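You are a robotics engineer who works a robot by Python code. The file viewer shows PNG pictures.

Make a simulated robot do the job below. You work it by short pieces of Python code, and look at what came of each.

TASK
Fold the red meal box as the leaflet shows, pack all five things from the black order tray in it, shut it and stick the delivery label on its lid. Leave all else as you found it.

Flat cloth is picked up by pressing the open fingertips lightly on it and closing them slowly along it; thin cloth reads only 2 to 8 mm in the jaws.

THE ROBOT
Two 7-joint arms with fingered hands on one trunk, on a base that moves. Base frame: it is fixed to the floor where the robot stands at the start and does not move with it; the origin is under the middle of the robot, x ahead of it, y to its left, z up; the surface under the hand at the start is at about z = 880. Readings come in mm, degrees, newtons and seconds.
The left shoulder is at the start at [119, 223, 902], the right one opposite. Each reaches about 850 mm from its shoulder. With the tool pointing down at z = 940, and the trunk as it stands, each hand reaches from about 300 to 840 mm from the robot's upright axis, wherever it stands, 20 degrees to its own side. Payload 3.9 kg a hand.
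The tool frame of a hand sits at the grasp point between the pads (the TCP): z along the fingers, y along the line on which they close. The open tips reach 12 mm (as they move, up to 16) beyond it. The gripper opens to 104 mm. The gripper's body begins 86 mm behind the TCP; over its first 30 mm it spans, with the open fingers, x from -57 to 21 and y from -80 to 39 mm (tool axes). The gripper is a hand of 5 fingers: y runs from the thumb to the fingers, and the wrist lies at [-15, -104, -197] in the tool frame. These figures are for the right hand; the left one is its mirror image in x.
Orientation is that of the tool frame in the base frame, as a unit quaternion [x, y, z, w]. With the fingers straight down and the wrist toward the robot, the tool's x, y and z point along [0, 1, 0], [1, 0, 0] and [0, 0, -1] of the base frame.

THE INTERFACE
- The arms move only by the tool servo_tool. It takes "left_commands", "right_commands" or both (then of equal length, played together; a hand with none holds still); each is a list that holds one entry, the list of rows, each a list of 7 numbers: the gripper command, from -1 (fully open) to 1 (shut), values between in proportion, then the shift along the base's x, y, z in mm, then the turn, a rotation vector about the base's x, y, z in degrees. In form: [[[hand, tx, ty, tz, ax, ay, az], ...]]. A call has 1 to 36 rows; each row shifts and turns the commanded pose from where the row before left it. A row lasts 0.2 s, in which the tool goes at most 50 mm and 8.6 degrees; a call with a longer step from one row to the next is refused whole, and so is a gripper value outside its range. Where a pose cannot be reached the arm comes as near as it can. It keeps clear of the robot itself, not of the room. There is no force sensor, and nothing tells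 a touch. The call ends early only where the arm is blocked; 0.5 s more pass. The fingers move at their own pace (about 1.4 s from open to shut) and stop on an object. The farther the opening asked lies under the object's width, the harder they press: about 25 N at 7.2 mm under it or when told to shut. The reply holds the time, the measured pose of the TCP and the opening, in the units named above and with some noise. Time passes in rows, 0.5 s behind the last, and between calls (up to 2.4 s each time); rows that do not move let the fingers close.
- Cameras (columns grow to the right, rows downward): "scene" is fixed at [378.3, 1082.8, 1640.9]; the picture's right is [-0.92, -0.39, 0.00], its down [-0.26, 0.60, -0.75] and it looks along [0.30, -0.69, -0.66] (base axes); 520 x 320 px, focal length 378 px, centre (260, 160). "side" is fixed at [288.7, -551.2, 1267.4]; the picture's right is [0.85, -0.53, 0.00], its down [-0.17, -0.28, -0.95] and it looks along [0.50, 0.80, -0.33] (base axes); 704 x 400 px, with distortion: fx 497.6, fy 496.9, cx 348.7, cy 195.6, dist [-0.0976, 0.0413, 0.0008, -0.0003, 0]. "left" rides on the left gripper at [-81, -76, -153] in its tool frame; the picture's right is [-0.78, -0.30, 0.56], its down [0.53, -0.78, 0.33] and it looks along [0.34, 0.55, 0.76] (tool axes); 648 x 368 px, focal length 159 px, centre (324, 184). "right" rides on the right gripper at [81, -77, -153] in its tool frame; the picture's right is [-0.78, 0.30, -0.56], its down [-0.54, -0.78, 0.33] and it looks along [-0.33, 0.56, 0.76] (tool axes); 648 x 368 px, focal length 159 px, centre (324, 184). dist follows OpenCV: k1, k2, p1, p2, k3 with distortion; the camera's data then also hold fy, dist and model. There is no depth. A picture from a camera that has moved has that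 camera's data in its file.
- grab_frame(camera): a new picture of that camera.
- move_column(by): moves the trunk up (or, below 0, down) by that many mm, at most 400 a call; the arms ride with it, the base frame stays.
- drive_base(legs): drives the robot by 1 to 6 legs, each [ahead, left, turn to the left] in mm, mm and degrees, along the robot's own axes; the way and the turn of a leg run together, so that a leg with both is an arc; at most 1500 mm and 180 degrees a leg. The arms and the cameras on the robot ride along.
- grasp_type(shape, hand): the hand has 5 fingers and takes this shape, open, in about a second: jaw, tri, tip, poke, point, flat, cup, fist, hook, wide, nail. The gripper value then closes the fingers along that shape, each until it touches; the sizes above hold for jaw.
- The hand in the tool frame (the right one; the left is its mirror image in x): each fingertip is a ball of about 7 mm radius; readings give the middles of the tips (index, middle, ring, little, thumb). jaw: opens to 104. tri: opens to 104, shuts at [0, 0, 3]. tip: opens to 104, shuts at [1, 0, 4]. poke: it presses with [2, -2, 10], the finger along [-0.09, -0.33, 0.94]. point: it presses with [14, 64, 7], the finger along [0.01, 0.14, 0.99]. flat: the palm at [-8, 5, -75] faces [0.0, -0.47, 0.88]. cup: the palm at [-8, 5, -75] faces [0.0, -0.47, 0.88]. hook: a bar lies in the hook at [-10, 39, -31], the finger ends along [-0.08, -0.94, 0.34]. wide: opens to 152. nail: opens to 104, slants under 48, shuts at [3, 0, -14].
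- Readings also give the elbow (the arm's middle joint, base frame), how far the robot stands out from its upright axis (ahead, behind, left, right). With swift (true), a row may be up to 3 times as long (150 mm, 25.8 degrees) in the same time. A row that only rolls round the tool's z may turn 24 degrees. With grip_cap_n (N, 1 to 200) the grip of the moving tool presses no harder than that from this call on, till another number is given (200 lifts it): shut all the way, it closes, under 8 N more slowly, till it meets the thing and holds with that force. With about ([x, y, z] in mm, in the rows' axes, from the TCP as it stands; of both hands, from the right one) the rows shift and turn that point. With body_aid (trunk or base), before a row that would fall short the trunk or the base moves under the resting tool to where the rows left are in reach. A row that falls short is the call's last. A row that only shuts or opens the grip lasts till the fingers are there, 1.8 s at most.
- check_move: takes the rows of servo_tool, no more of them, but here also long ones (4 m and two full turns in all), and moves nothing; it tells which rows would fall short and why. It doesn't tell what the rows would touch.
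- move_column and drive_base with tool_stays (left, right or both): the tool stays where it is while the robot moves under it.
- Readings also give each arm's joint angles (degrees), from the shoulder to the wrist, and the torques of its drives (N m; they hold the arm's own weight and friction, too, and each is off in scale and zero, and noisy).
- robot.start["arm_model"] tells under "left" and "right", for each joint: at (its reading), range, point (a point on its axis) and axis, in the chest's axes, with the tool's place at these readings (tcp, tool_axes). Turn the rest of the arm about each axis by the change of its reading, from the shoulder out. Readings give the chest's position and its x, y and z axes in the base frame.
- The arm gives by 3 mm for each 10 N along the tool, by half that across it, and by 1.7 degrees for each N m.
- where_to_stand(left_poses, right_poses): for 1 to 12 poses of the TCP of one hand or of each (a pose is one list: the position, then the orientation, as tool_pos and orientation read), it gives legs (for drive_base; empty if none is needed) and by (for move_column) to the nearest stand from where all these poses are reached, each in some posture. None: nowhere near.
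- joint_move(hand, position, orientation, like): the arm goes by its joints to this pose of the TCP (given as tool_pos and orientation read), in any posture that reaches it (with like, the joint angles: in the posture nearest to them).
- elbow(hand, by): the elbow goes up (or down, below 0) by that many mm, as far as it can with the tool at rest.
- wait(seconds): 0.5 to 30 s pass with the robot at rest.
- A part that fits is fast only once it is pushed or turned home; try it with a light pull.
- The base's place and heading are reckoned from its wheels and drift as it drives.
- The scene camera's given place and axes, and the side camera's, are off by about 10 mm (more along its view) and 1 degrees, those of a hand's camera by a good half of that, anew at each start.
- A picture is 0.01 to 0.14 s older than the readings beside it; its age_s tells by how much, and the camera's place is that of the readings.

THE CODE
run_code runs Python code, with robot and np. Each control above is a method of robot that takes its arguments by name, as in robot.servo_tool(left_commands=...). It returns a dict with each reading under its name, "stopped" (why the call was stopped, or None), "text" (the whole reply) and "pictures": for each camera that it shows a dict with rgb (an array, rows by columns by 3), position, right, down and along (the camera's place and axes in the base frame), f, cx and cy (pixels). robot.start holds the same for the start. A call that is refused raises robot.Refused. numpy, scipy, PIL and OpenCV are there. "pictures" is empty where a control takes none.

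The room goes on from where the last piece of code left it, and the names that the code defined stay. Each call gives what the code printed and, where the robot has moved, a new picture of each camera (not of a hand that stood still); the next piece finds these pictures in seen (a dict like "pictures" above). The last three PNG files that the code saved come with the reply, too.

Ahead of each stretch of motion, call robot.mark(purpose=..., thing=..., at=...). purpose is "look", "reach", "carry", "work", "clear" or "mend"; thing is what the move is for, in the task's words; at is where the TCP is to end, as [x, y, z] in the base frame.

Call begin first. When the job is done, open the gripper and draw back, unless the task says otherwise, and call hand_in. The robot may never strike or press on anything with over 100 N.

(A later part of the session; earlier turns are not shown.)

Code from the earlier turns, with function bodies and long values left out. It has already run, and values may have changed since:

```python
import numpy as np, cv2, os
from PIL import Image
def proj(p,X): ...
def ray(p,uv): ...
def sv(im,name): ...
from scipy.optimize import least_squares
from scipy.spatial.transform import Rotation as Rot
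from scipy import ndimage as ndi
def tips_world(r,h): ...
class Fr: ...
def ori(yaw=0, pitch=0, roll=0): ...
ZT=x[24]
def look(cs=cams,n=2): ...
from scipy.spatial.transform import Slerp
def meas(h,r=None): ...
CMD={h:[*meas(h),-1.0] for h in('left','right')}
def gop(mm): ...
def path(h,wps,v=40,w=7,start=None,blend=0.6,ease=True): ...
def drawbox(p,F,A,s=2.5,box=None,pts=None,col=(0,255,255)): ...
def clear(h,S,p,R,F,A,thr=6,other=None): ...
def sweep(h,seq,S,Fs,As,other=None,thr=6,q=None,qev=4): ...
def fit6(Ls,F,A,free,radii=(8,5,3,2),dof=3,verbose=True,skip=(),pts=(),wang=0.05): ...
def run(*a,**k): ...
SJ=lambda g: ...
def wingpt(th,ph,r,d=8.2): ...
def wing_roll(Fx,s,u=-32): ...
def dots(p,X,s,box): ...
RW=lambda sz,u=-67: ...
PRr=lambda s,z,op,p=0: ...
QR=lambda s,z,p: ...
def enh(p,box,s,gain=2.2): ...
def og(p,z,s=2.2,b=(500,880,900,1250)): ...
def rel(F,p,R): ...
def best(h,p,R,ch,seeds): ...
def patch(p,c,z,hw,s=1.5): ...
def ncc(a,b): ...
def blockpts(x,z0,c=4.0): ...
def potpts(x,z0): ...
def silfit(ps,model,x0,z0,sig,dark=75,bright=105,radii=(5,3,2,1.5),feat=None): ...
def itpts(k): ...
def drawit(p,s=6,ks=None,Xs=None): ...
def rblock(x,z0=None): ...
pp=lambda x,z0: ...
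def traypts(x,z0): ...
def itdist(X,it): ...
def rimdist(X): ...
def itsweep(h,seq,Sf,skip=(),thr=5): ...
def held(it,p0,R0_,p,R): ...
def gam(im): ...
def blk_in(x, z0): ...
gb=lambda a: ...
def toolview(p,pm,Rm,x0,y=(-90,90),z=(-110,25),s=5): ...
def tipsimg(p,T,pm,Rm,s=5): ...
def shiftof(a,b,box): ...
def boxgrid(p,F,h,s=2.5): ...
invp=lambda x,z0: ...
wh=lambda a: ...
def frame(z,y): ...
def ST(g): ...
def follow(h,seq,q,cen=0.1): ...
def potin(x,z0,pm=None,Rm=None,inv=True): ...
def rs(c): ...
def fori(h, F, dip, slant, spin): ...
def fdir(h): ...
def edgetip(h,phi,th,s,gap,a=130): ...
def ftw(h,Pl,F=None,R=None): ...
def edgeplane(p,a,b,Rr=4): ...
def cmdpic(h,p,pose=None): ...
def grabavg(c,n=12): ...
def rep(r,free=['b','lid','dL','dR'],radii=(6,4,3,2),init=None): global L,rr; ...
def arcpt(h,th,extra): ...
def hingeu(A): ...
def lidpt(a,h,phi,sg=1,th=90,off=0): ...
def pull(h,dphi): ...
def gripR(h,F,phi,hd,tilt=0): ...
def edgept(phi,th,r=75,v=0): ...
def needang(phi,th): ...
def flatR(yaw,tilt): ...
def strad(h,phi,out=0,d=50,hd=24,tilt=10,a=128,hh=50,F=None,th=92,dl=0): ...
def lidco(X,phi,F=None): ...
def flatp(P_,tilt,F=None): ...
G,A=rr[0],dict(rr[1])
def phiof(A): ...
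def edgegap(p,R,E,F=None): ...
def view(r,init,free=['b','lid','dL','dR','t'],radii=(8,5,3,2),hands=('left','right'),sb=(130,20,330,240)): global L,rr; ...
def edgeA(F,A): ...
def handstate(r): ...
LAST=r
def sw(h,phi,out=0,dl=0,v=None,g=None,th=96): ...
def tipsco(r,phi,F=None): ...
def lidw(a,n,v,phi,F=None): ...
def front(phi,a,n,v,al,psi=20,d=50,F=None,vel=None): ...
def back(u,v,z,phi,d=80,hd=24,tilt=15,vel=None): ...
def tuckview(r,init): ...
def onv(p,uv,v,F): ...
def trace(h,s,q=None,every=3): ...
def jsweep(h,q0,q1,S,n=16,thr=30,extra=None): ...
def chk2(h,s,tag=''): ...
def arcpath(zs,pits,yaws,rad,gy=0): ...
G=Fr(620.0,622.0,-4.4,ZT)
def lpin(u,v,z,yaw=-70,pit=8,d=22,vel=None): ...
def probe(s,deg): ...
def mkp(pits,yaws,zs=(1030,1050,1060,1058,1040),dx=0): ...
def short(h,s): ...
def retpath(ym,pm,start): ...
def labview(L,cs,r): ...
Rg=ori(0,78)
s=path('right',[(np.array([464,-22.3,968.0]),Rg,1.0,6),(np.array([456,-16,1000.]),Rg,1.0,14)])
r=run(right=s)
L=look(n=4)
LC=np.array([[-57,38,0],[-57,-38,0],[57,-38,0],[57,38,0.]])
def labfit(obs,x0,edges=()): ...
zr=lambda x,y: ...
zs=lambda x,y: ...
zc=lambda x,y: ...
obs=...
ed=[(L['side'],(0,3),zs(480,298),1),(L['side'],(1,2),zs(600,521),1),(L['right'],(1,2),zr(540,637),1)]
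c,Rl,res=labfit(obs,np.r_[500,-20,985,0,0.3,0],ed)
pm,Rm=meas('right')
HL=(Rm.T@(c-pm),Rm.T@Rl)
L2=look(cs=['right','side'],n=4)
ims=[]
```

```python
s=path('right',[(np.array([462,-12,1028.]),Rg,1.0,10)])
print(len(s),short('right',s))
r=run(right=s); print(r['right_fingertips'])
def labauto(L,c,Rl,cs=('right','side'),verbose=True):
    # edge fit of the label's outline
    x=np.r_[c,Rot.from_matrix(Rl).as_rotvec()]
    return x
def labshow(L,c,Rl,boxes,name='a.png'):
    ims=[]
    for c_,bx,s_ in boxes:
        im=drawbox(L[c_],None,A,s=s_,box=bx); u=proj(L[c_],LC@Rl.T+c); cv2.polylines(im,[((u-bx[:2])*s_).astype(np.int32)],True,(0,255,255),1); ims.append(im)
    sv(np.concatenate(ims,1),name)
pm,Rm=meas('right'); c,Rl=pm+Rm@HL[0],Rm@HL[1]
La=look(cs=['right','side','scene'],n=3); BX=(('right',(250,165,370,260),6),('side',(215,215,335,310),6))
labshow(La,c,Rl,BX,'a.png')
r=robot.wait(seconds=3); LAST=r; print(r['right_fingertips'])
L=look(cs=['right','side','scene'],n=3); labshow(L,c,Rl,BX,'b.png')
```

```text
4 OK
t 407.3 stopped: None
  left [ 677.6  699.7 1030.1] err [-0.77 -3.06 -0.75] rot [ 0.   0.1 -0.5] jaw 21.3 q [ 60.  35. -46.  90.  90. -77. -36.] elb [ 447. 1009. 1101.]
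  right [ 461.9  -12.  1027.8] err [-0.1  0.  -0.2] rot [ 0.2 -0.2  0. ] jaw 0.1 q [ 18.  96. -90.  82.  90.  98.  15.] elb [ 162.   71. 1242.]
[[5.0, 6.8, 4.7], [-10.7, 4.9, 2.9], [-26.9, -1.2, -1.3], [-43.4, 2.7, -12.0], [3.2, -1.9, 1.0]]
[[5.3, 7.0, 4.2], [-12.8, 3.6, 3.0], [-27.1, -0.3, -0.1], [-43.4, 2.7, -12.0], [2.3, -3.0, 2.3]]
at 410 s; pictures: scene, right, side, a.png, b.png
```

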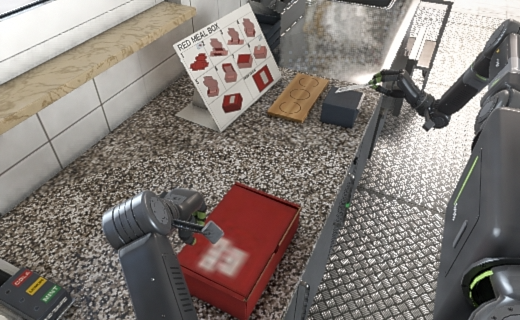

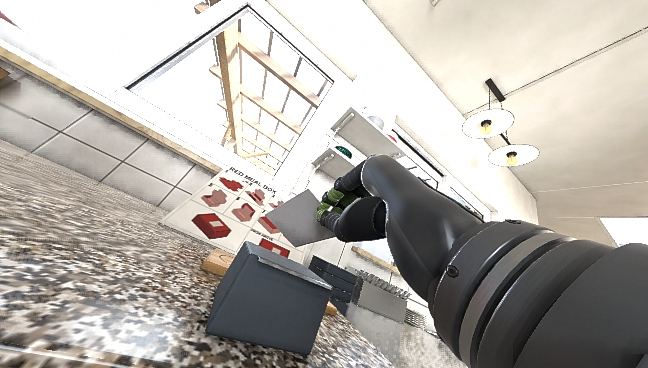

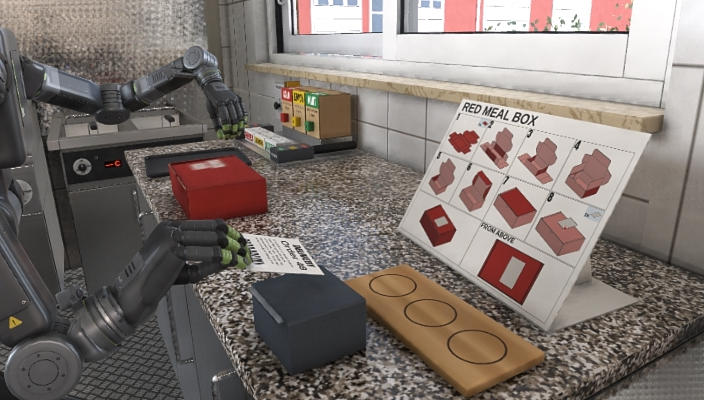

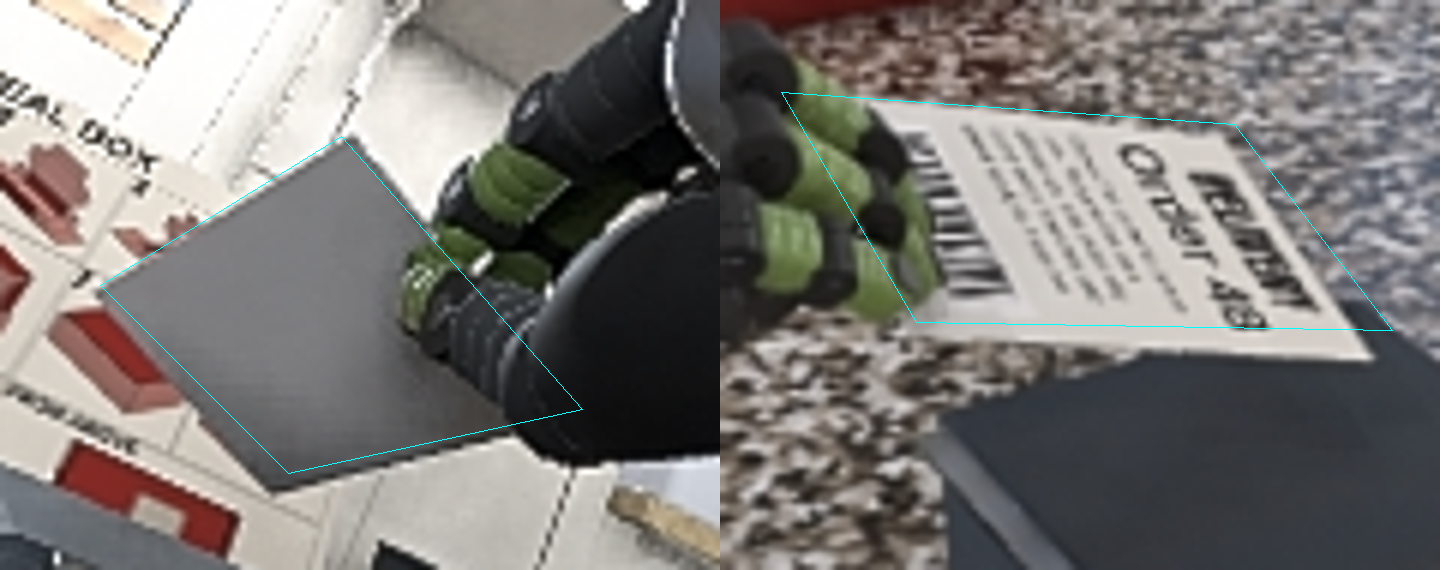

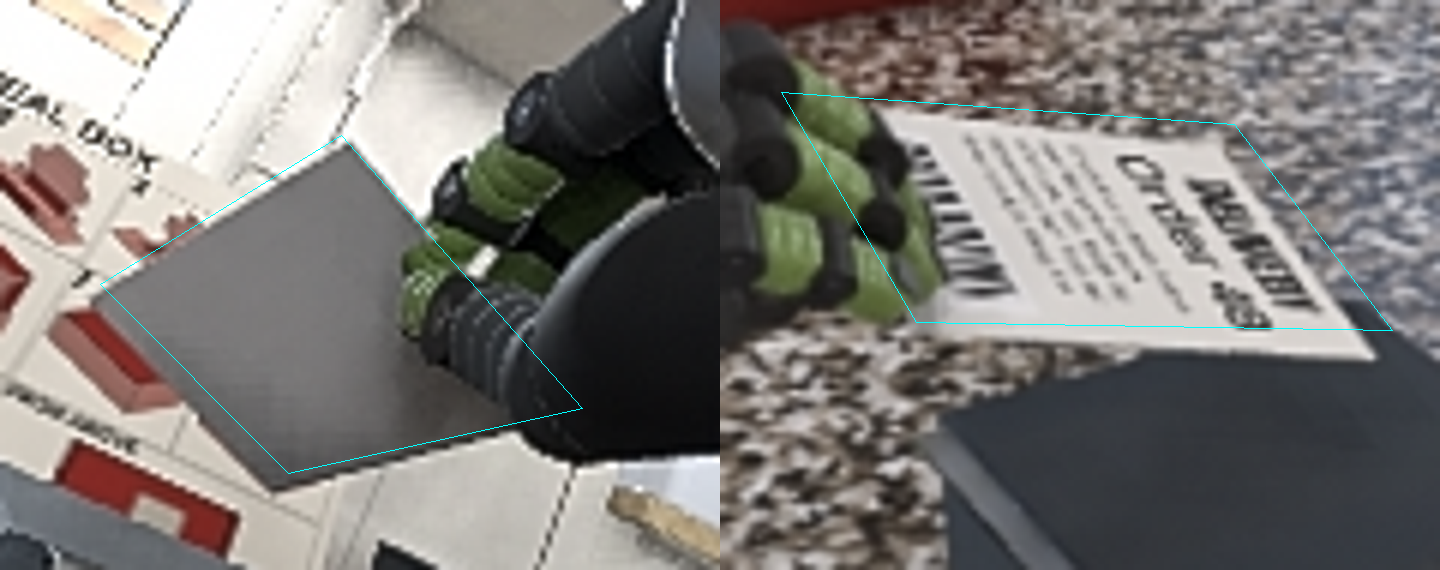

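```python
def labedge(L,c,Rl,cs,rad=(5,3,2),skip=None,tips=None):
    x=np.r_[c,Rot.from_matrix(Rl).as_rotvec()]
    T=np.linspace(0.08,0.92,12)
    for Rr in rad:
        X=LC@Rot.from_rotvec(x[3:]).as_matrix().T+x[:3]; data=[]
        for cn,use in cs.items():
            p=L[cn]; I=cv2.GaussianBlur(p['rgb'].astype(np.float32),(0,0),0.5)
            for (i,j,t0,t1) in use:
                tt=np.linspace(t0,t1,10); Q=X[i]+(X[j]-X[i])*tt[:,None]; u=proj(p,Q); d=u[-1]-u[0]; d/=np.linalg.norm(d); n=np.array([-d[1],d[0]])
                cen=proj(p,x[:3])[0]; n=n if (u[0]-cen)@n>0 else -n
                ss=np.arange(-Rr,Rr+.01,.25); q=u[:,None]+ss[None,:,None]*n
                pr=np.stack([ndi.map_coordinates(I[...,k],[q[...,1]-.5,q[...,0]-.5],order=1,mode='nearest') for k in range(3)],-1)
                gr=np.linalg.norm(pr[:,4:]-pr[:,:-4],axis=2); k=gr.argmax(1)
                data.append((p,i,j,tt,u+ss[k+2][:,None]*n,n))
        def f(y):
            X=LC@Rot.from_rotvec(y[3:]).as_matrix().T+y[:3]
            return np.concatenate([(proj(p,X[i]+(X[j]-X[i])*tt[:,None])-tg)@n for p,i,j,tt,tg,n in data])
        s=least_squares(f,x,loss='soft_l1',f_scale=0.4); x=s.x
    print('med',np.median(np.abs(f(x))).round(2),end=' ')
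    return x[:3],Rot.from_rotvec(x[3:]).as_matrix()
USE={'right':[(0,3,.05,.95),(3,2,.05,.95),(1,2,.3,.95),(0,1,.05,.3)],'side':[(0,3,.35,.95),(3,2,.05,.95),(1,2,.15,.95)]}
zr=lambda x,y:(250+x/6,165+y/6); zs=lambda x,y:(215+(x-720)/6,215+y/6)
for LL,pts in ((La,[(347,137),(97,292),(271,493),(1226,132),(1372,361)]),(L,[(347,143),(90,302),(276,493),(1222,143),(1377,361)])):
    obs=[(LL['right'],0,zr(*pts[0]),1),(LL['right'],3,zr(*pts[1]),1),(LL['right'],2,zr(*pts[2]),1),(LL['side'],3,zs(*pts[3]),1),(LL['side'],2,zs(*pts[4]),1)]
    c1,R1,res=labfit(obs,np.r_[c,Rot.from_matrix(Rl).as_rotvec()]); c2,R2=labedge(LL,c1,R1,USE,rad=(2.5,2))
    for cc,RR in ((c1,R1),(c2,R2)): print(cc.round(1),Rot.from_matrix(RR).as_euler('ZYX',degrees=True).round(1),'pinch pt in label',((pm+Rm@[4,2,3]-cc)@RR).round(1))
labshow(L,c2,R2,BX,'b.png')
```

```text
med 0.2 [ 509.7   -4.8 1010.4] [ 6.6 19.  22.5] pinch pt in label [-48.3   3.    2.3]
[ 510.4   -5.2 1011.1] [ 7.8 20.6 22.1] pinch pt in label [-48.6   3.5  -0.3]
med 0.26 [ 509.8   -5.7 1010. ] [ 7.  19.9 19.7] pinch pt in label [-48.4   3.9   1.6]
[ 510.4   -5.4 1010.3] [ 8.  21.  19.4] pinch pt in label [-48.8   4.    0.1]
at 410 s; pictures: b.png
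```

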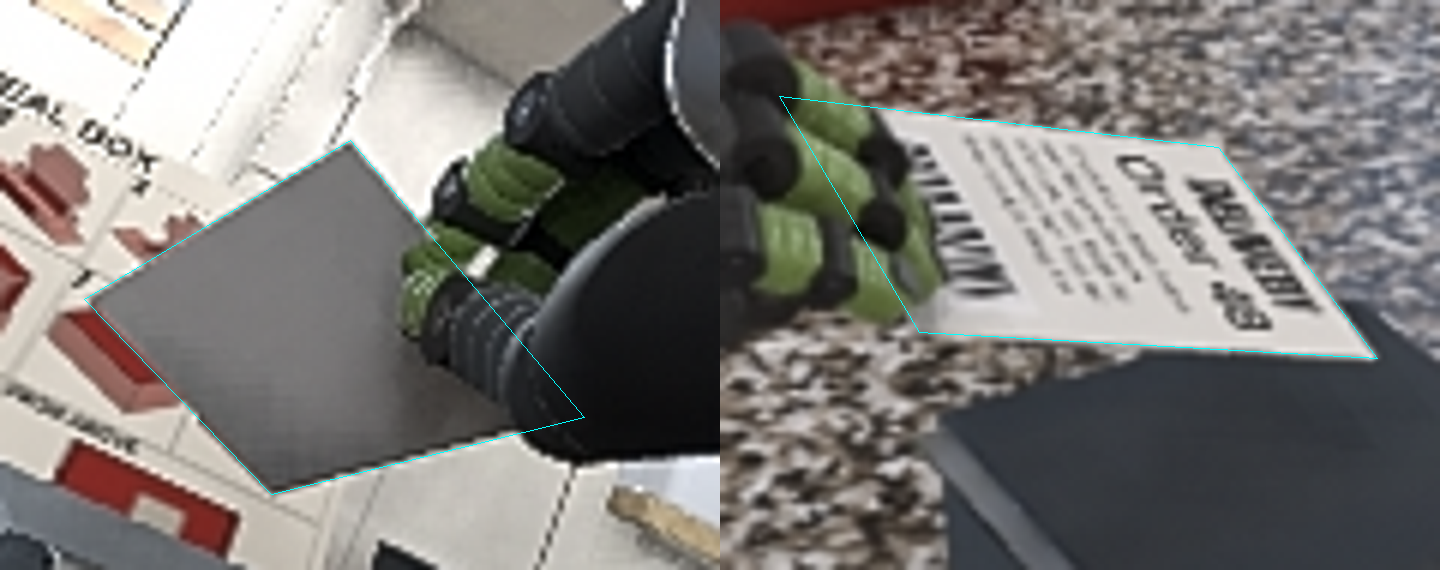

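```python
HL=(Rm.T@(c2-pm),Rm.T@R2); print(HL[0].round(1),HL[1].round(2))
A.update(lid=91.4)
def lidz(u): return 82.3-(87-u)*np.tan(np.radians(A['lid']-90))
def place(t,dz=0,du=0,dv=0,HL_=None):
    H=HL_ or HL; Rl=G.R@Rot.from_euler('y',t,degrees=True).as_matrix(); far=G.w([58+du,dv,lidz(58)+0.6+dz]); c=far-Rl@[57,0,0]
    R=Rl@H[1].T; return c-R@H[0],R,1.0
for t in (14,17,20,23,26):
    p,R,_=place(t); print(t,G.l(p).round(0),'pitch',round(np.degrees(np.arccos(-R[2,2]))),'|',clear('right',SJ(gop(12)),p,R,G,A,12))
def SL(g):
    X=np.array([[a,b,0] for a in (-57,0,57) for b in (-38,0,38)],float)@HL[1].T+HL[0]
    return np.r_[SJ(g),np.c_[X,np.ones(9),np.zeros(9)]]
def carry(ym,pmid,end):
    Re=end[1]; mix=lambda Ra,t: Slerp([0,1],Rot.from_matrix([Ra,Re]))(t).as_matrix()
    wp=[(np.array([505,70,1048.]),ori(ym*0.3,78),1.0),(np.array([570,210,1058.]),mix(ori(ym*0.8,(pmid+78)/2),0.15),1.0),(np.array([598,360,1060.]),mix(ori(ym,pmid),0.35),1.0),
        (np.array([592,510,1052.]),mix(ori(ym*0.8,pmid),0.7),1.0),(end[0]+[0,-12,14],Re,1.0),end+(14,)]
    return path('right',wp,v=34,w=6)
end=place(21,dz=22)
for ym,pmid in ((0,74),(15,74),(30,74),(15,60),(30,60)):
    s=carry(ym,pmid,end); s2=s+path('right',[place(21),(place(21)[0]+[-40,0,15],None,None)],start=s[-1]); print(ym,pmid,len(s),short('right',s2)); 
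s=carry(15,74,end); sweep('right',s,SL,G,A,other=('left',SJ(gop(22)),CMD['left'][0],CMD['left'][1]),thr=20,qev=3)
```

```text
[ 6.5 -7.2 51. ] [[ 0.13  0.95 -0.28]
 [-0.16  0.3   0.94]
 [ 0.98 -0.08  0.19]]
14 [-48.  -0. 107.] pitch 87 | thumb-f:-10 thumb-lid:-9 thumb-t:-9 wrist-table:-27
17 [-47.  -0. 113.] pitch 84 | thumb-f:-9 thumb-lid:-2 thumb-t:-2 wrist-table:-11
20 [-45.  -0. 118.] pitch 81 | thumb-f:-2 thumb-lid:5 thumb-t:5 wrist-table:6
23 [-43.  -0. 124.] pitch 78 | thumb-f:5 thumb-lid:11 thumb-t:11
26 [-40.  -0. 129.] pitch 75 | 
0 74 22 OK
15 74 22 OK
30 74 22 OK
15 60 22 OK
30 60 22 OK
0 [ 470.    2. 1032.] [ 16.  97. -87.  86.  89.  96.  12.]   idx-disp:23
3 [ 514.   90. 1049.] [ 17.  99. -79. 101.  85.  87.   0.]   
6 [ 557.  181. 1056.] [ 17.  95. -70. 113.  85.  75. -14.]   
9 [ 583.  277. 1059.] [ 13.  85. -59. 123.  91.  65. -35.]   
12 [ 597.  376. 1059.] [  9.  66. -49. 129.  98.  55. -64.]   
15 [ 593.  476. 1054.] [  6.  39. -49. 129.  98.  50. -96.]   
18 [ 582.  575. 1043.] [   2.   16.  -53.  120.   85.   48. -111.]   
21 [ 576.  625. 1023.] [  -1.    6.  -54.  111.   72.   47. -108.]
at 410 s; pictures: scene, side
```

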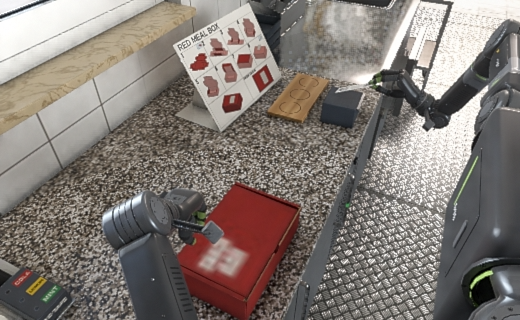

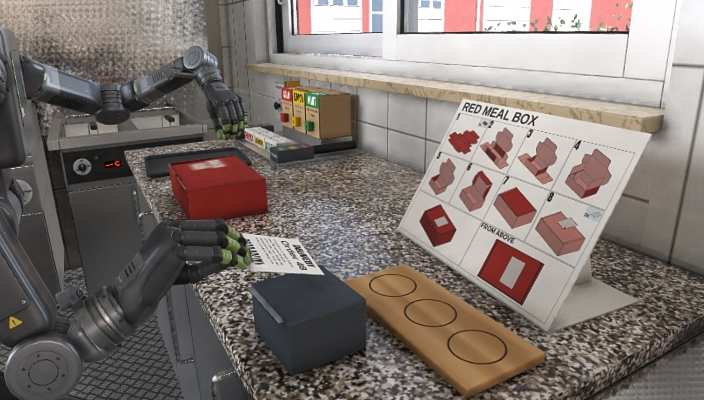

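```python
end=place(23,dz=20)
s=carry(10,74,end); print(len(s),short('right',s+path('right',[place(23),(place(23)[0]+[-40,0,15],None,None)],start=s[-1])))
q=trace('right',s,every=5)
robot.mark(purpose='carry',thing='delivery label',at=s[-1][0].tolist())
r=run(right=s); print(r['right_fingertips'])
pm,Rm=meas('right'); c,Rl=pm+Rm@HL[0],Rm@HL[1]
L=look(n=3)
def around(c_,X,w,h_,s_):
    u=proj(L[c_],X)[0]; return (c_,(int(u[0]-w/2),int(u[1]-h_/2),int(u[0]-w/2)+w,int(u[1]-h_/2)+h_),s_)
labshow(L,c,Rl,[around('right',c,120,100,6),around('left',c,120,100,6)],'a.png'); labshow(L,c,Rl,[around('scene',c,120,100,6),around('side',c,120,100,6)],'b.png')
```

```text
22 OK
0 [ 470.    2. 1032.] [ 16.  97. -86.  86.  89.  96.  12.] dq 3 e 0.0 elb [ 162.   67. 1247.]
5 [ 542.  151. 1054.] [ 17.  97. -73. 111.  87.  80. -12.] dq 5 e 0.0 elb [ 166.   67. 1248.]
10 [ 589.  310. 1059.] [ 11.  79. -55. 127.  97.  63. -49.] dq 9 e 0.0 elb [ 192.   75. 1154.]
15 [ 593.  476. 1054.] [  6.  39. -49. 130. 100.  52. -98.] dq 9 e 0.0 elb [210. 199. 967.]
20 [ 577.  621. 1030.] [   1.    8.  -55.  114.   80.   49. -114.] dq 4 e 0.0 elb [191. 367. 902.]
21 [ 577.  625. 1025.] [   0.    6.  -55.  113.   78.   48. -112.] dq 2 e 0.0 elb [185. 374. 901.]
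t 415.6 stopped: None
  left [ 680.1  703.3 1030.5] err [ 1.73  0.54 -0.35] rot [-0.1  0.1 -0.5] jaw 21.3 q [ 60.  35. -46.  90.  90. -77. -36.] elb [ 447. 1009. 1101.]
  right [ 577.   625.8 1023.6] err [-0.36  0.7  -0.91] rot [0.1 0.1 0.3] jaw 0.1 q [  30.   18.  -85.  114.   98.   81. -114.] elb [332. 307. 953.]
[[7.0, 5.5, 4.0], [-9.9, 4.3, 2.2], [-28.5, 1.3, -0.1], [-43.4, 2.7, -12.0], [2.3, -3.0, 2.3]]
at 416 s; pictures: scene, right, side, a.png, b.png
```

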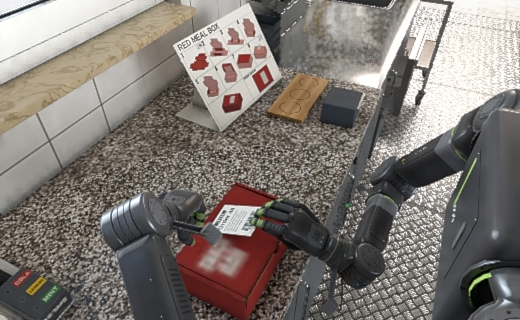

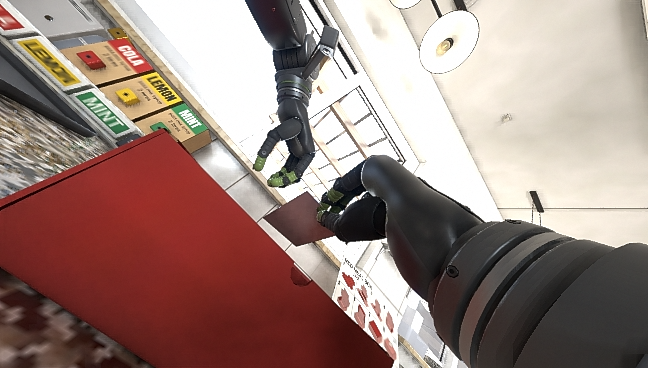

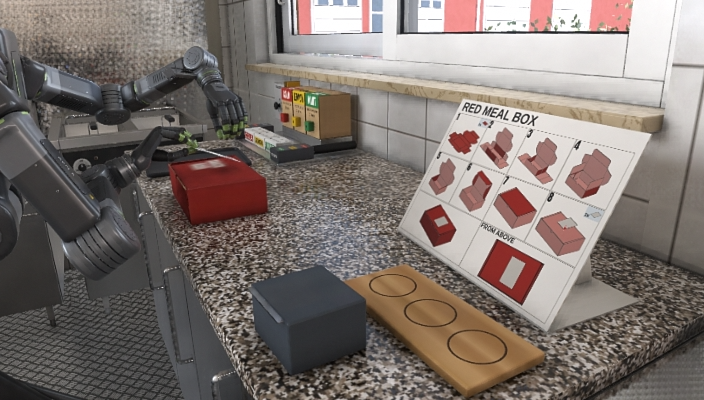

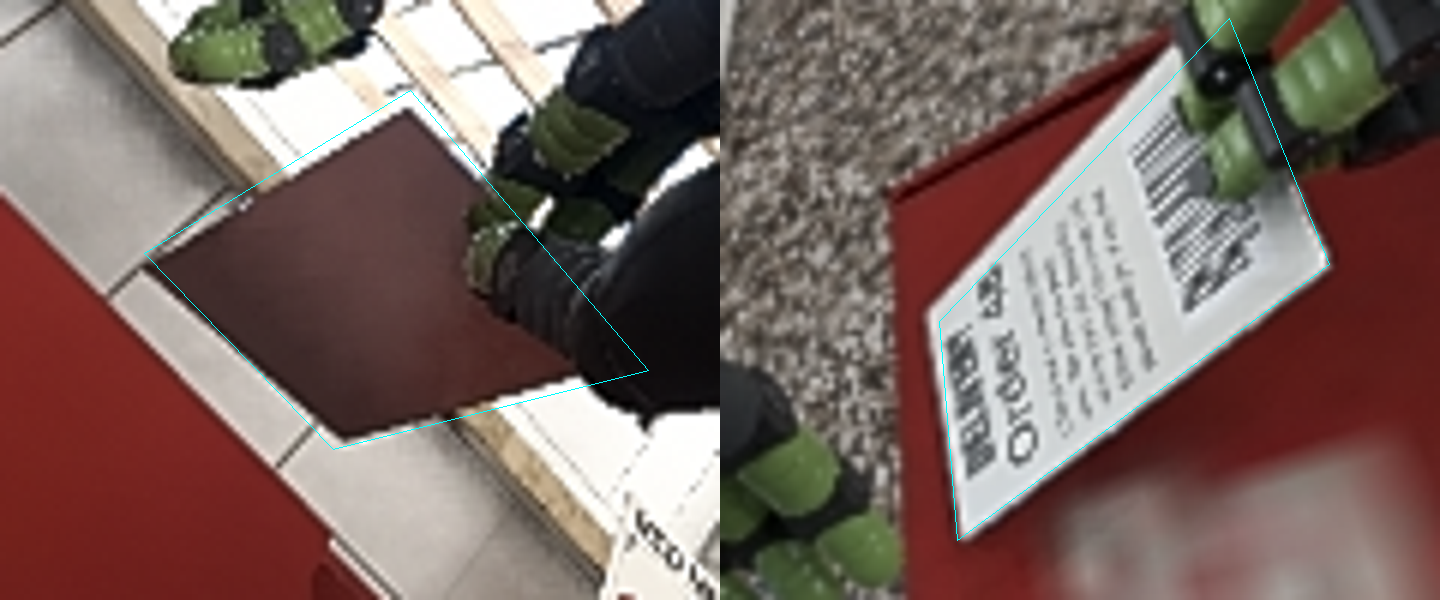

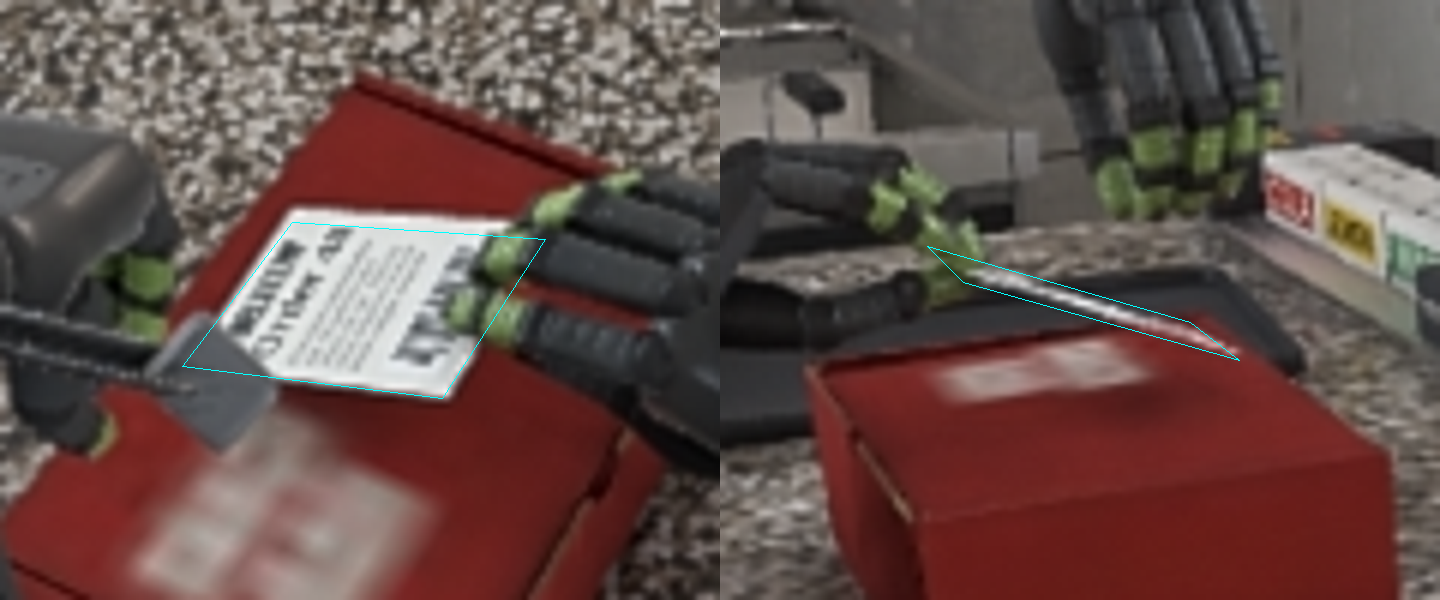

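```python
USE2={'right':[(0,3,.05,.95),(3,2,.05,.95),(1,2,.3,.95),(0,1,.05,.3)],'left':[(0,3,.05,.95),(3,2,.05,.95),(1,2,.2,.95),(0,1,.03,.2)],'scene':[(0,3,.05,.6),(3,2,.4,.95),(1,2,.25,.95)]}
c2,R2=labedge(L,c,Rl,USE2,rad=(5,3,2))
print(G.l(c2).round(1),Rot.from_matrix(G.R.T@R2).as_euler('ZYX',degrees=True).round(1),'pinch',((pm+Rm@[4,2,3]-c2)@R2).round(1)); print(np.array([G.l(x) for x in LC@R2.T+c2]).round(1))
rr=fit6(L,G,A,[],radii=(3,2),dof=3,skip=('t','dL','dR'))
labshow(L,c2,R2,[around('right',c,120,100,6),around('left',c,120,100,6)],'a.png')
sv(gam(drawbox(L['left'],G,A,s=4.5,box=(310,80,530,290)).astype(float)),'b.png')
```

```text
med 0.23 [  6.2  -1.  124. ] [ 0.2 23.4 -5.7] pinch [-49.7   5.9  -0.5]
[[-47.7  36.6 143.2]
 [-44.4 -39.  150.1]
 [ 60.2 -38.6 104.8]
 [ 56.9  37.   97.8]]
pose [620.2 624.   -4.4 880.8   0.    0. ] {} n [127, 262, 145, 70] med 0.43
at 416 s; pictures: a.png, b.png
```

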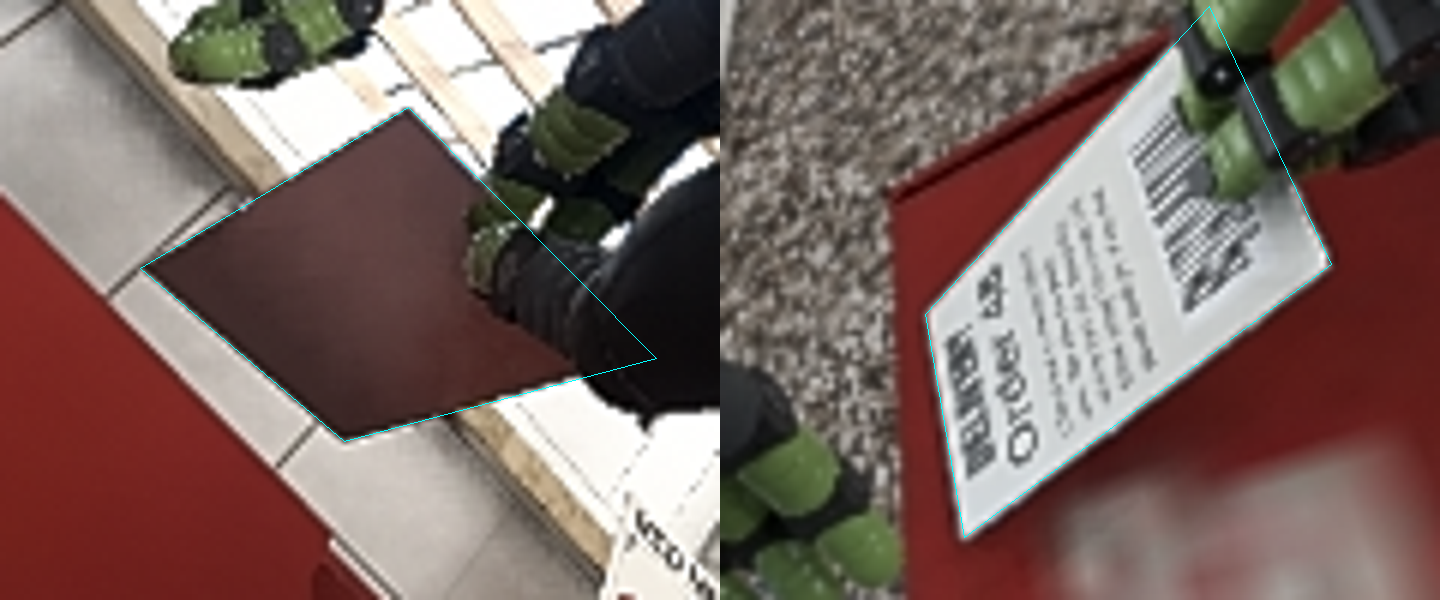

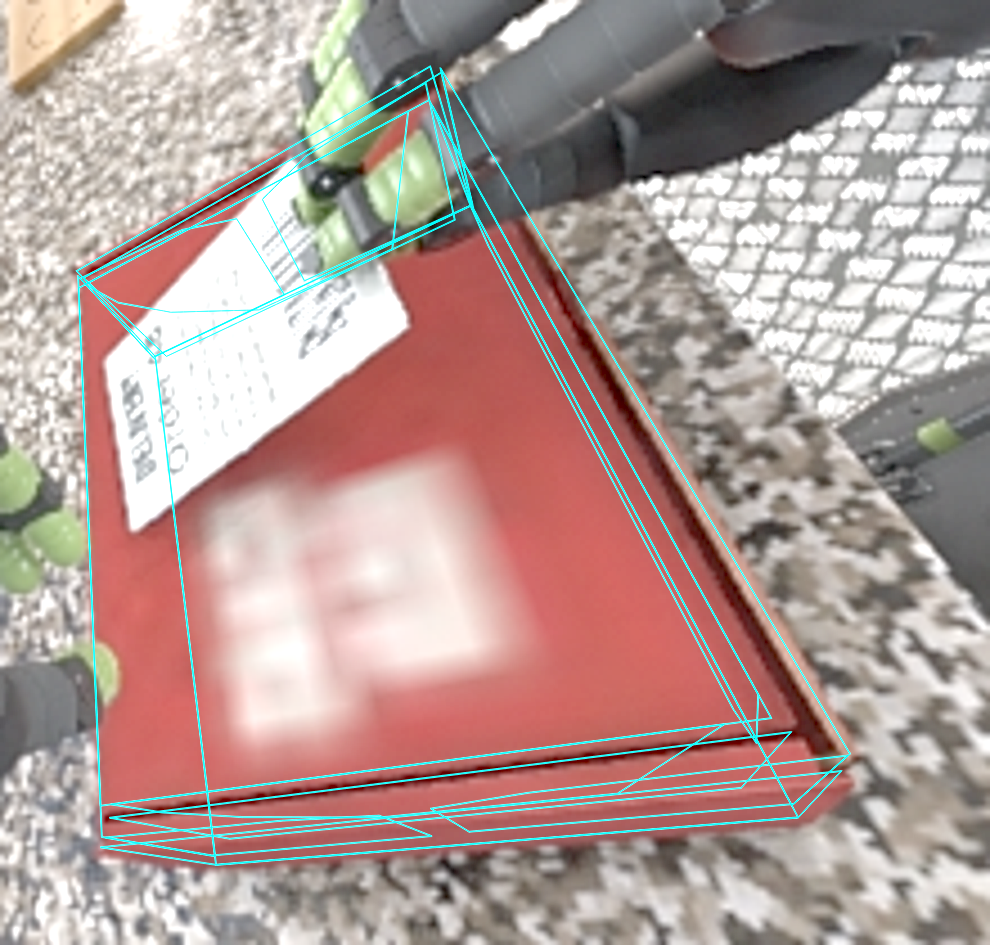

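```python
Ls=look(cs=['side','scene'],n=10)
bx=(465,228,555,312); s_=13
im=drawbox(Ls['side'],None,A,s=s_,box=bx); sv(im,'a.png')
# subpixel outlines by thresholding
I=np.array(Image.fromarray(Ls['side']['rgb']).crop(bx).resize(((bx[2]-bx[0])*s_,(bx[3]-bx[1])*s_),Image.BICUBIC)).astype(float)
g_=I[...,1]; M=(g_<(np.percentile(g_,80)+np.percentile(g_,8))/2)&(I[...,0]>I[...,1]*1.15)
M=cv2.morphologyEx(M.astype(np.uint8),cv2.MORPH_OPEN,np.ones((9,9),np.uint8))
cs_,hh=cv2.findContours(M,cv2.RETR_CCOMP,cv2.CHAIN_APPROX_NONE); cs_=sorted(cs_,key=cv2.contourArea,reverse=True)
Q=[cv2.approxPolyDP(c_,25,True)[:,0] for c_ in cs_[:3]]; print([q.tolist() for q in Q])
# lid print from the left camera
uu,vv=np.meshgrid(np.linspace(100,-100,600),np.linspace(140,-140,840),indexing='ij')
X=np.stack([uu,vv,82.3-(87-uu)*0.024],-1).reshape(-1,3)@rr[0].R.T+rr[0].o; u=proj(L['left'],X).reshape(600,840,2).astype(np.float32)
sv(cv2.remap(L['left']['rgb'],u[...,0]-.5,u[...,1]-.5,cv2.INTER_CUBIC),'b.png')
```

```text
[[[410, 148], [165, 621], [740, 998], [1022, 472]], [[619, 371], [781, 467], [602, 791], [452, 680]], [[919, 0], [1169, 318], [1169, 0]]]
at 416 s; pictures: a.png, b.png
```

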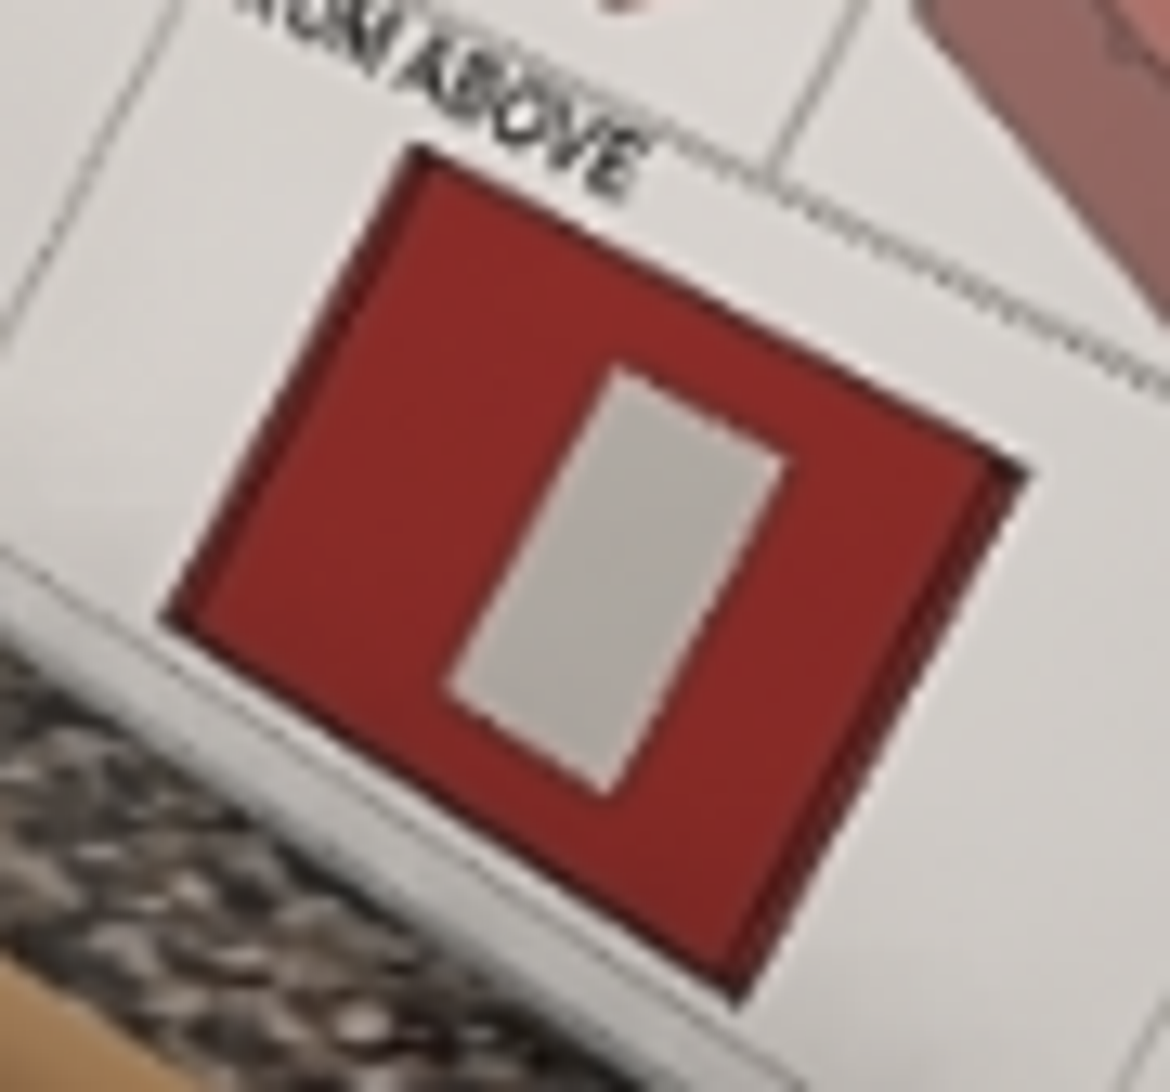

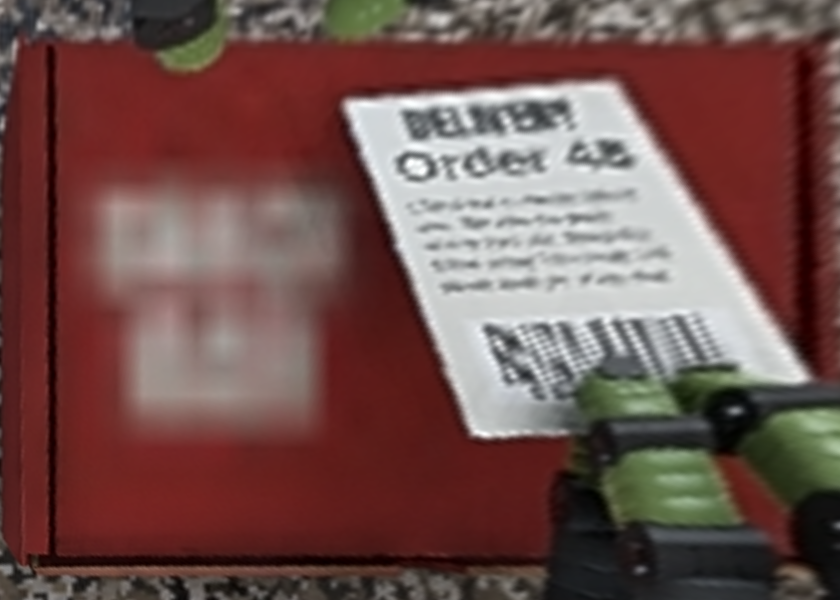

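```python
src=np.array([[411,140],[156,620],[740,1010],[1034,470]],np.float32)
dst=np.array([[88.5,134],[-88.5,134],[-88.5,-134],[88.5,-134]],np.float32)
H=cv2.getPerspectiveTransform(src,dst)
lab=np.array([[617,360],[795,460],[606,803],[440,686]],np.float32)
o=cv2.perspectiveTransform(lab[None],H)[0]; print(o.round(1),o.mean(0))
```

```text
[[ 58.4  17.3]
 [ 58.  -59.1]
 [-59.  -58. ]
 [-56.3  18.1]] [  0.27 -20.43]
at 416 s; pictures: none, as the robot has not moved
```

```python
G=Fr(620.2,623.4,-4.4,ZT)
HL=(Rm.T@(c2-pm),Rm.T@R2)
pl=place(22.5,dz=0.8,du=-0.3,dv=-20.4)
s=path('right',[place(22.5,dz=9,du=-0.3,dv=-19),pl+(5,)],v=10,w=4)
print(len(s),clear('right',SJ(gop(12)),pl[0],pl[1],G,A,12))
robot.mark(purpose='carry',thing='delivery label',at=pl[0].tolist())
r=run(right=s)
pm,Rm=meas('right'); c,Rl=pm+Rm@HL[0],Rm@HL[1]; L=look(n=3)
USE3={k:v for k,v in USE2.items() if k!='right'}; USE3['right']=[(0,3,.05,.5),(0,1,.05,.3)]
c2,R2=labedge(L,c,Rl,USE3,rad=(4,3,2))
print(G.l(c2).round(1),Rot.from_matrix(G.R.T@R2).as_euler('ZYX',degrees=True).round(1),'pinch',((pm+Rm@[4,2,3]-c2)@R2).round(1)); print(np.array([G.l(x) for x in LC@R2.T+c2]).round(1))
labshow(L,c2,R2,[around('side',c,120,100,6),around('left',c,120,100,6)],'a.png')
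```

```text
5 thumb-f:4 thumb-lid:11 thumb-t:11
t 416.9 stopped: None
  left [ 680.   703.3 1030.5] err [ 1.63  0.54 -0.35] rot [-0.1  0.1 -0.5] jaw 21.3 q [ 60.  35. -46.  90.  90. -77. -36.] elb [ 447. 1009. 1101.]
  right [ 575.3  608.3 1003.5] err [ 1.   -0.05 -0.28] rot [0.1 0.2 0. ] jaw 0.1 q [  28.   19.  -86.  110.   94.   85. -105.] elb [321. 303. 946.]
med 0.24 [  4.7 -20.7 104.9] [-0.6 21.4 -0.7] pinch [-48.4   5.8   0.7]
[[-48.2  17.8 125.2]
 [-48.6 -58.2 126.1]
 [ 57.6 -59.2  84.6]
 [ 58.   16.8  83.7]]
at 417 s; pictures: scene, right, side, a.png
```

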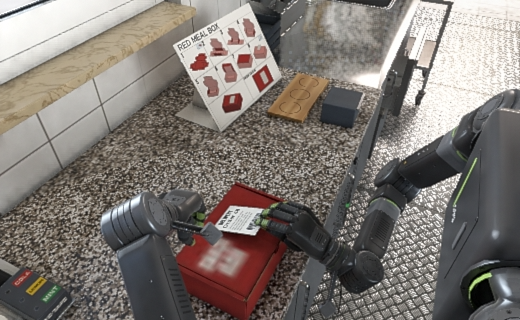

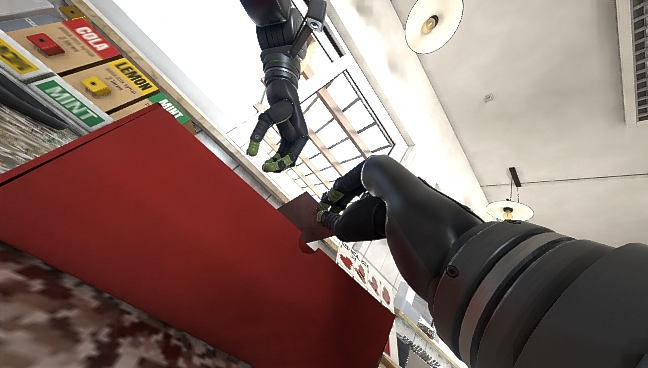

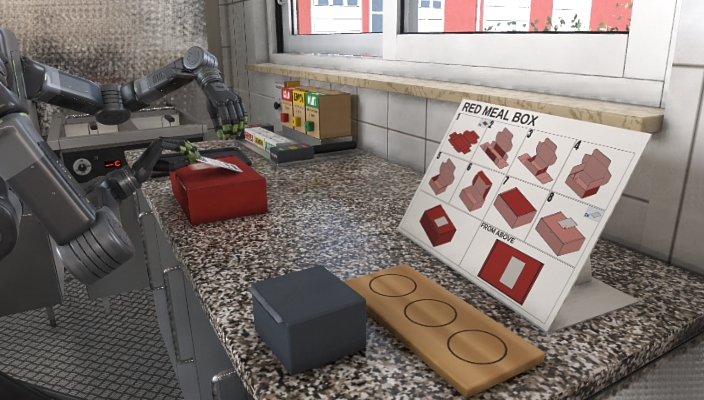

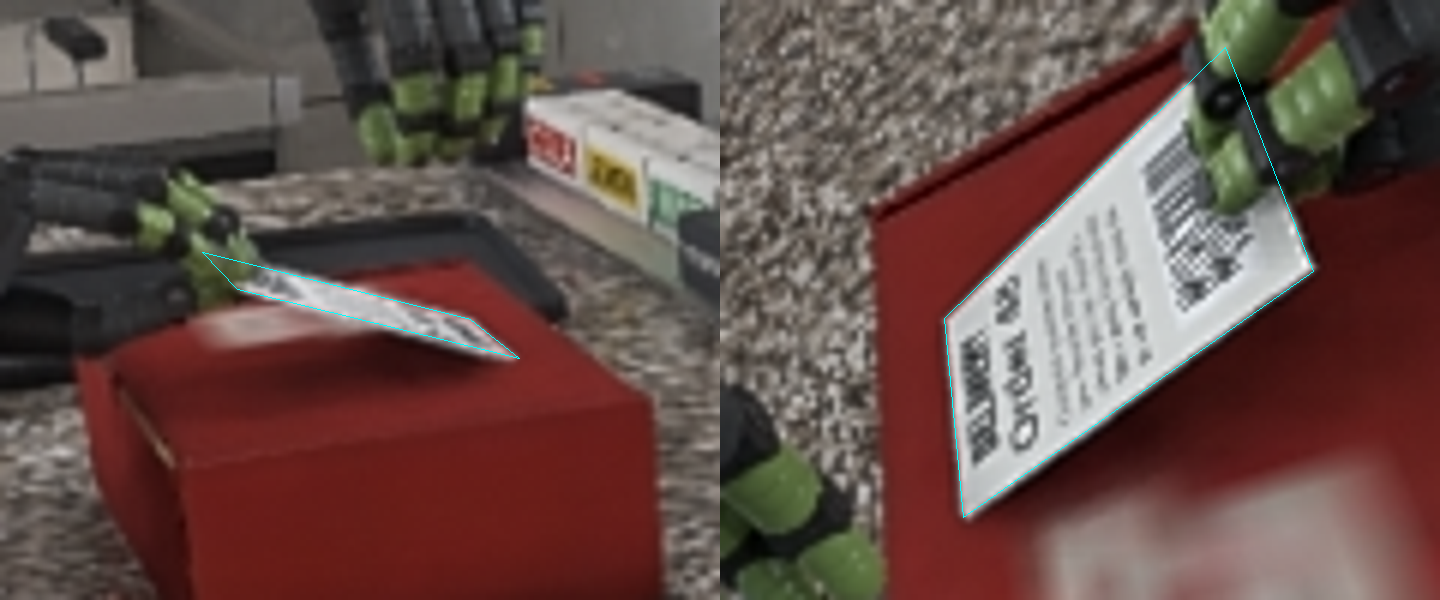

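```python
sv(gam(drawbox(L['side'],None,A,s=8,box=(130,125,280,235)).astype(float)),'a.png')
sv(gam(drawbox(L['right'],None,A,s=6,box=(250,160,430,300)).astype(float)),'b.png')
```

```text
at 417 s; pictures: a.png, b.png
```

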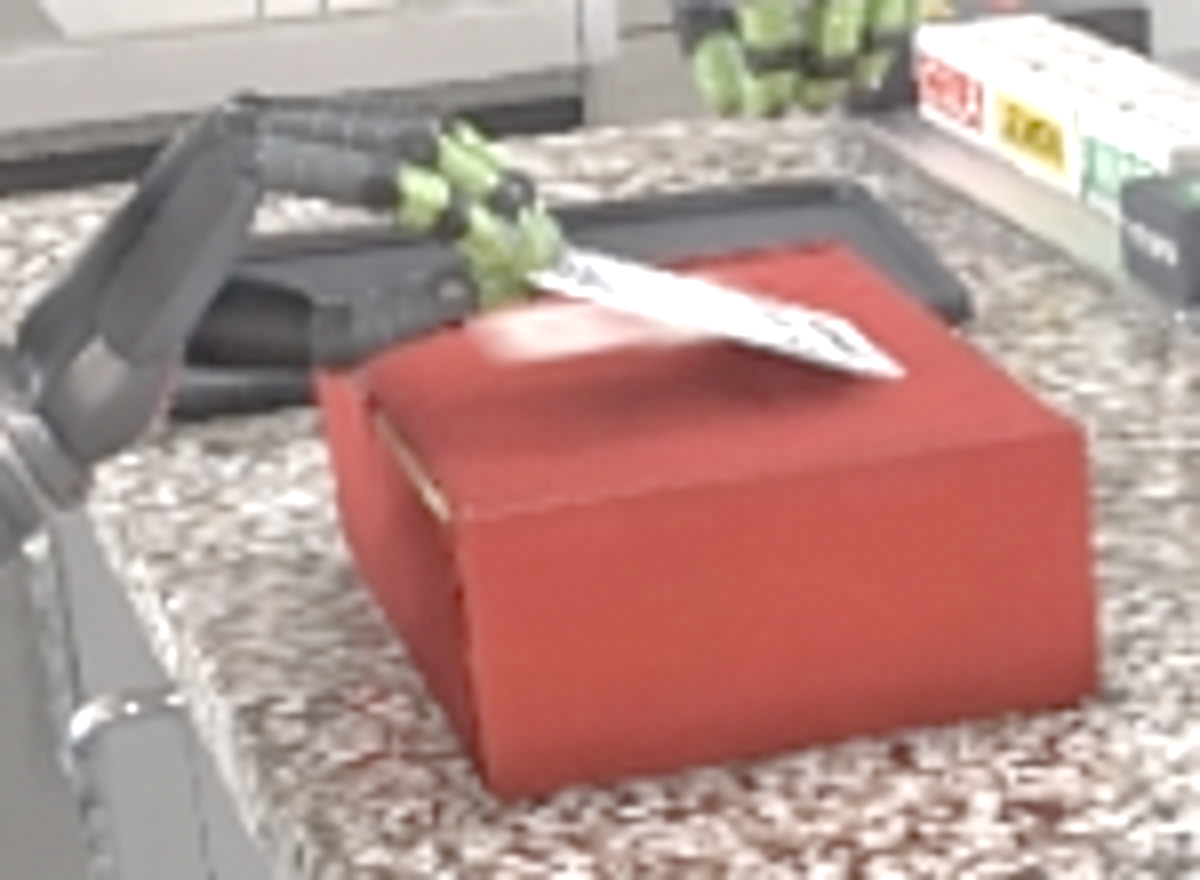

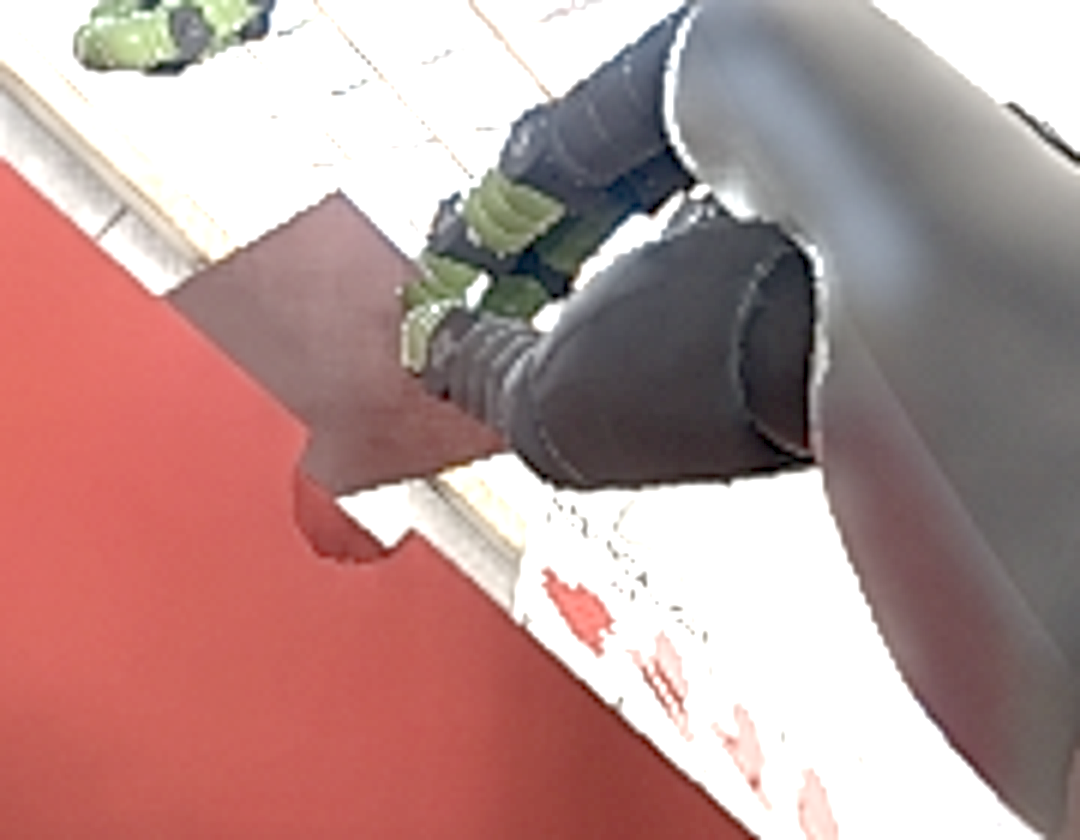

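```python
p0,R0_,_=CMD['right']; g=gop(14)
s=[[p0.copy(),R0_,g],[p0+G.R@[-8,0,0],R0_,g],[p0+G.R@[-24,0,1],R0_,g]]
robot.mark(purpose='clear',thing='delivery label',at=s[-1][0].tolist())
r=run(right=s); print(r['right_fingertips'])
L=look(n=3)
cf=G.w([1,-20.5,lidz(1)+0.5]); Rf=G.R@Rot.from_euler('y',-1.4,degrees=True).as_matrix()
labshow(L,cf,Rf,[around('side',cf,120,100,6),around('left',cf,120,100,6)],'a.png')
```

```text
t 419.0 stopped: None
  left [ 680.1  703.3 1030.6] err [ 1.73  0.54 -0.25] rot [-0.1  0.1 -0.5] jaw 21.3 q [ 60.  35. -46.  90.  90. -77. -36.] elb [ 447. 1009. 1101.]
  right [ 550.3  609.8 1004.9] err [-0.07 -0.39  0.12] rot [ 0.1  0.2 -0. ] jaw 15.6 q [  25.   18.  -87.  113.   92.   86. -108.] elb [307. 303. 940.]
[[6.0, 14.6, 3.9], [-11.1, 14.1, 3.9], [-28.3, 14.7, 0.1], [-43.4, 17.1, -11.9], [0.5, -14.2, 2.9]]
at 419 s; pictures: scene, right, side, a.png
```

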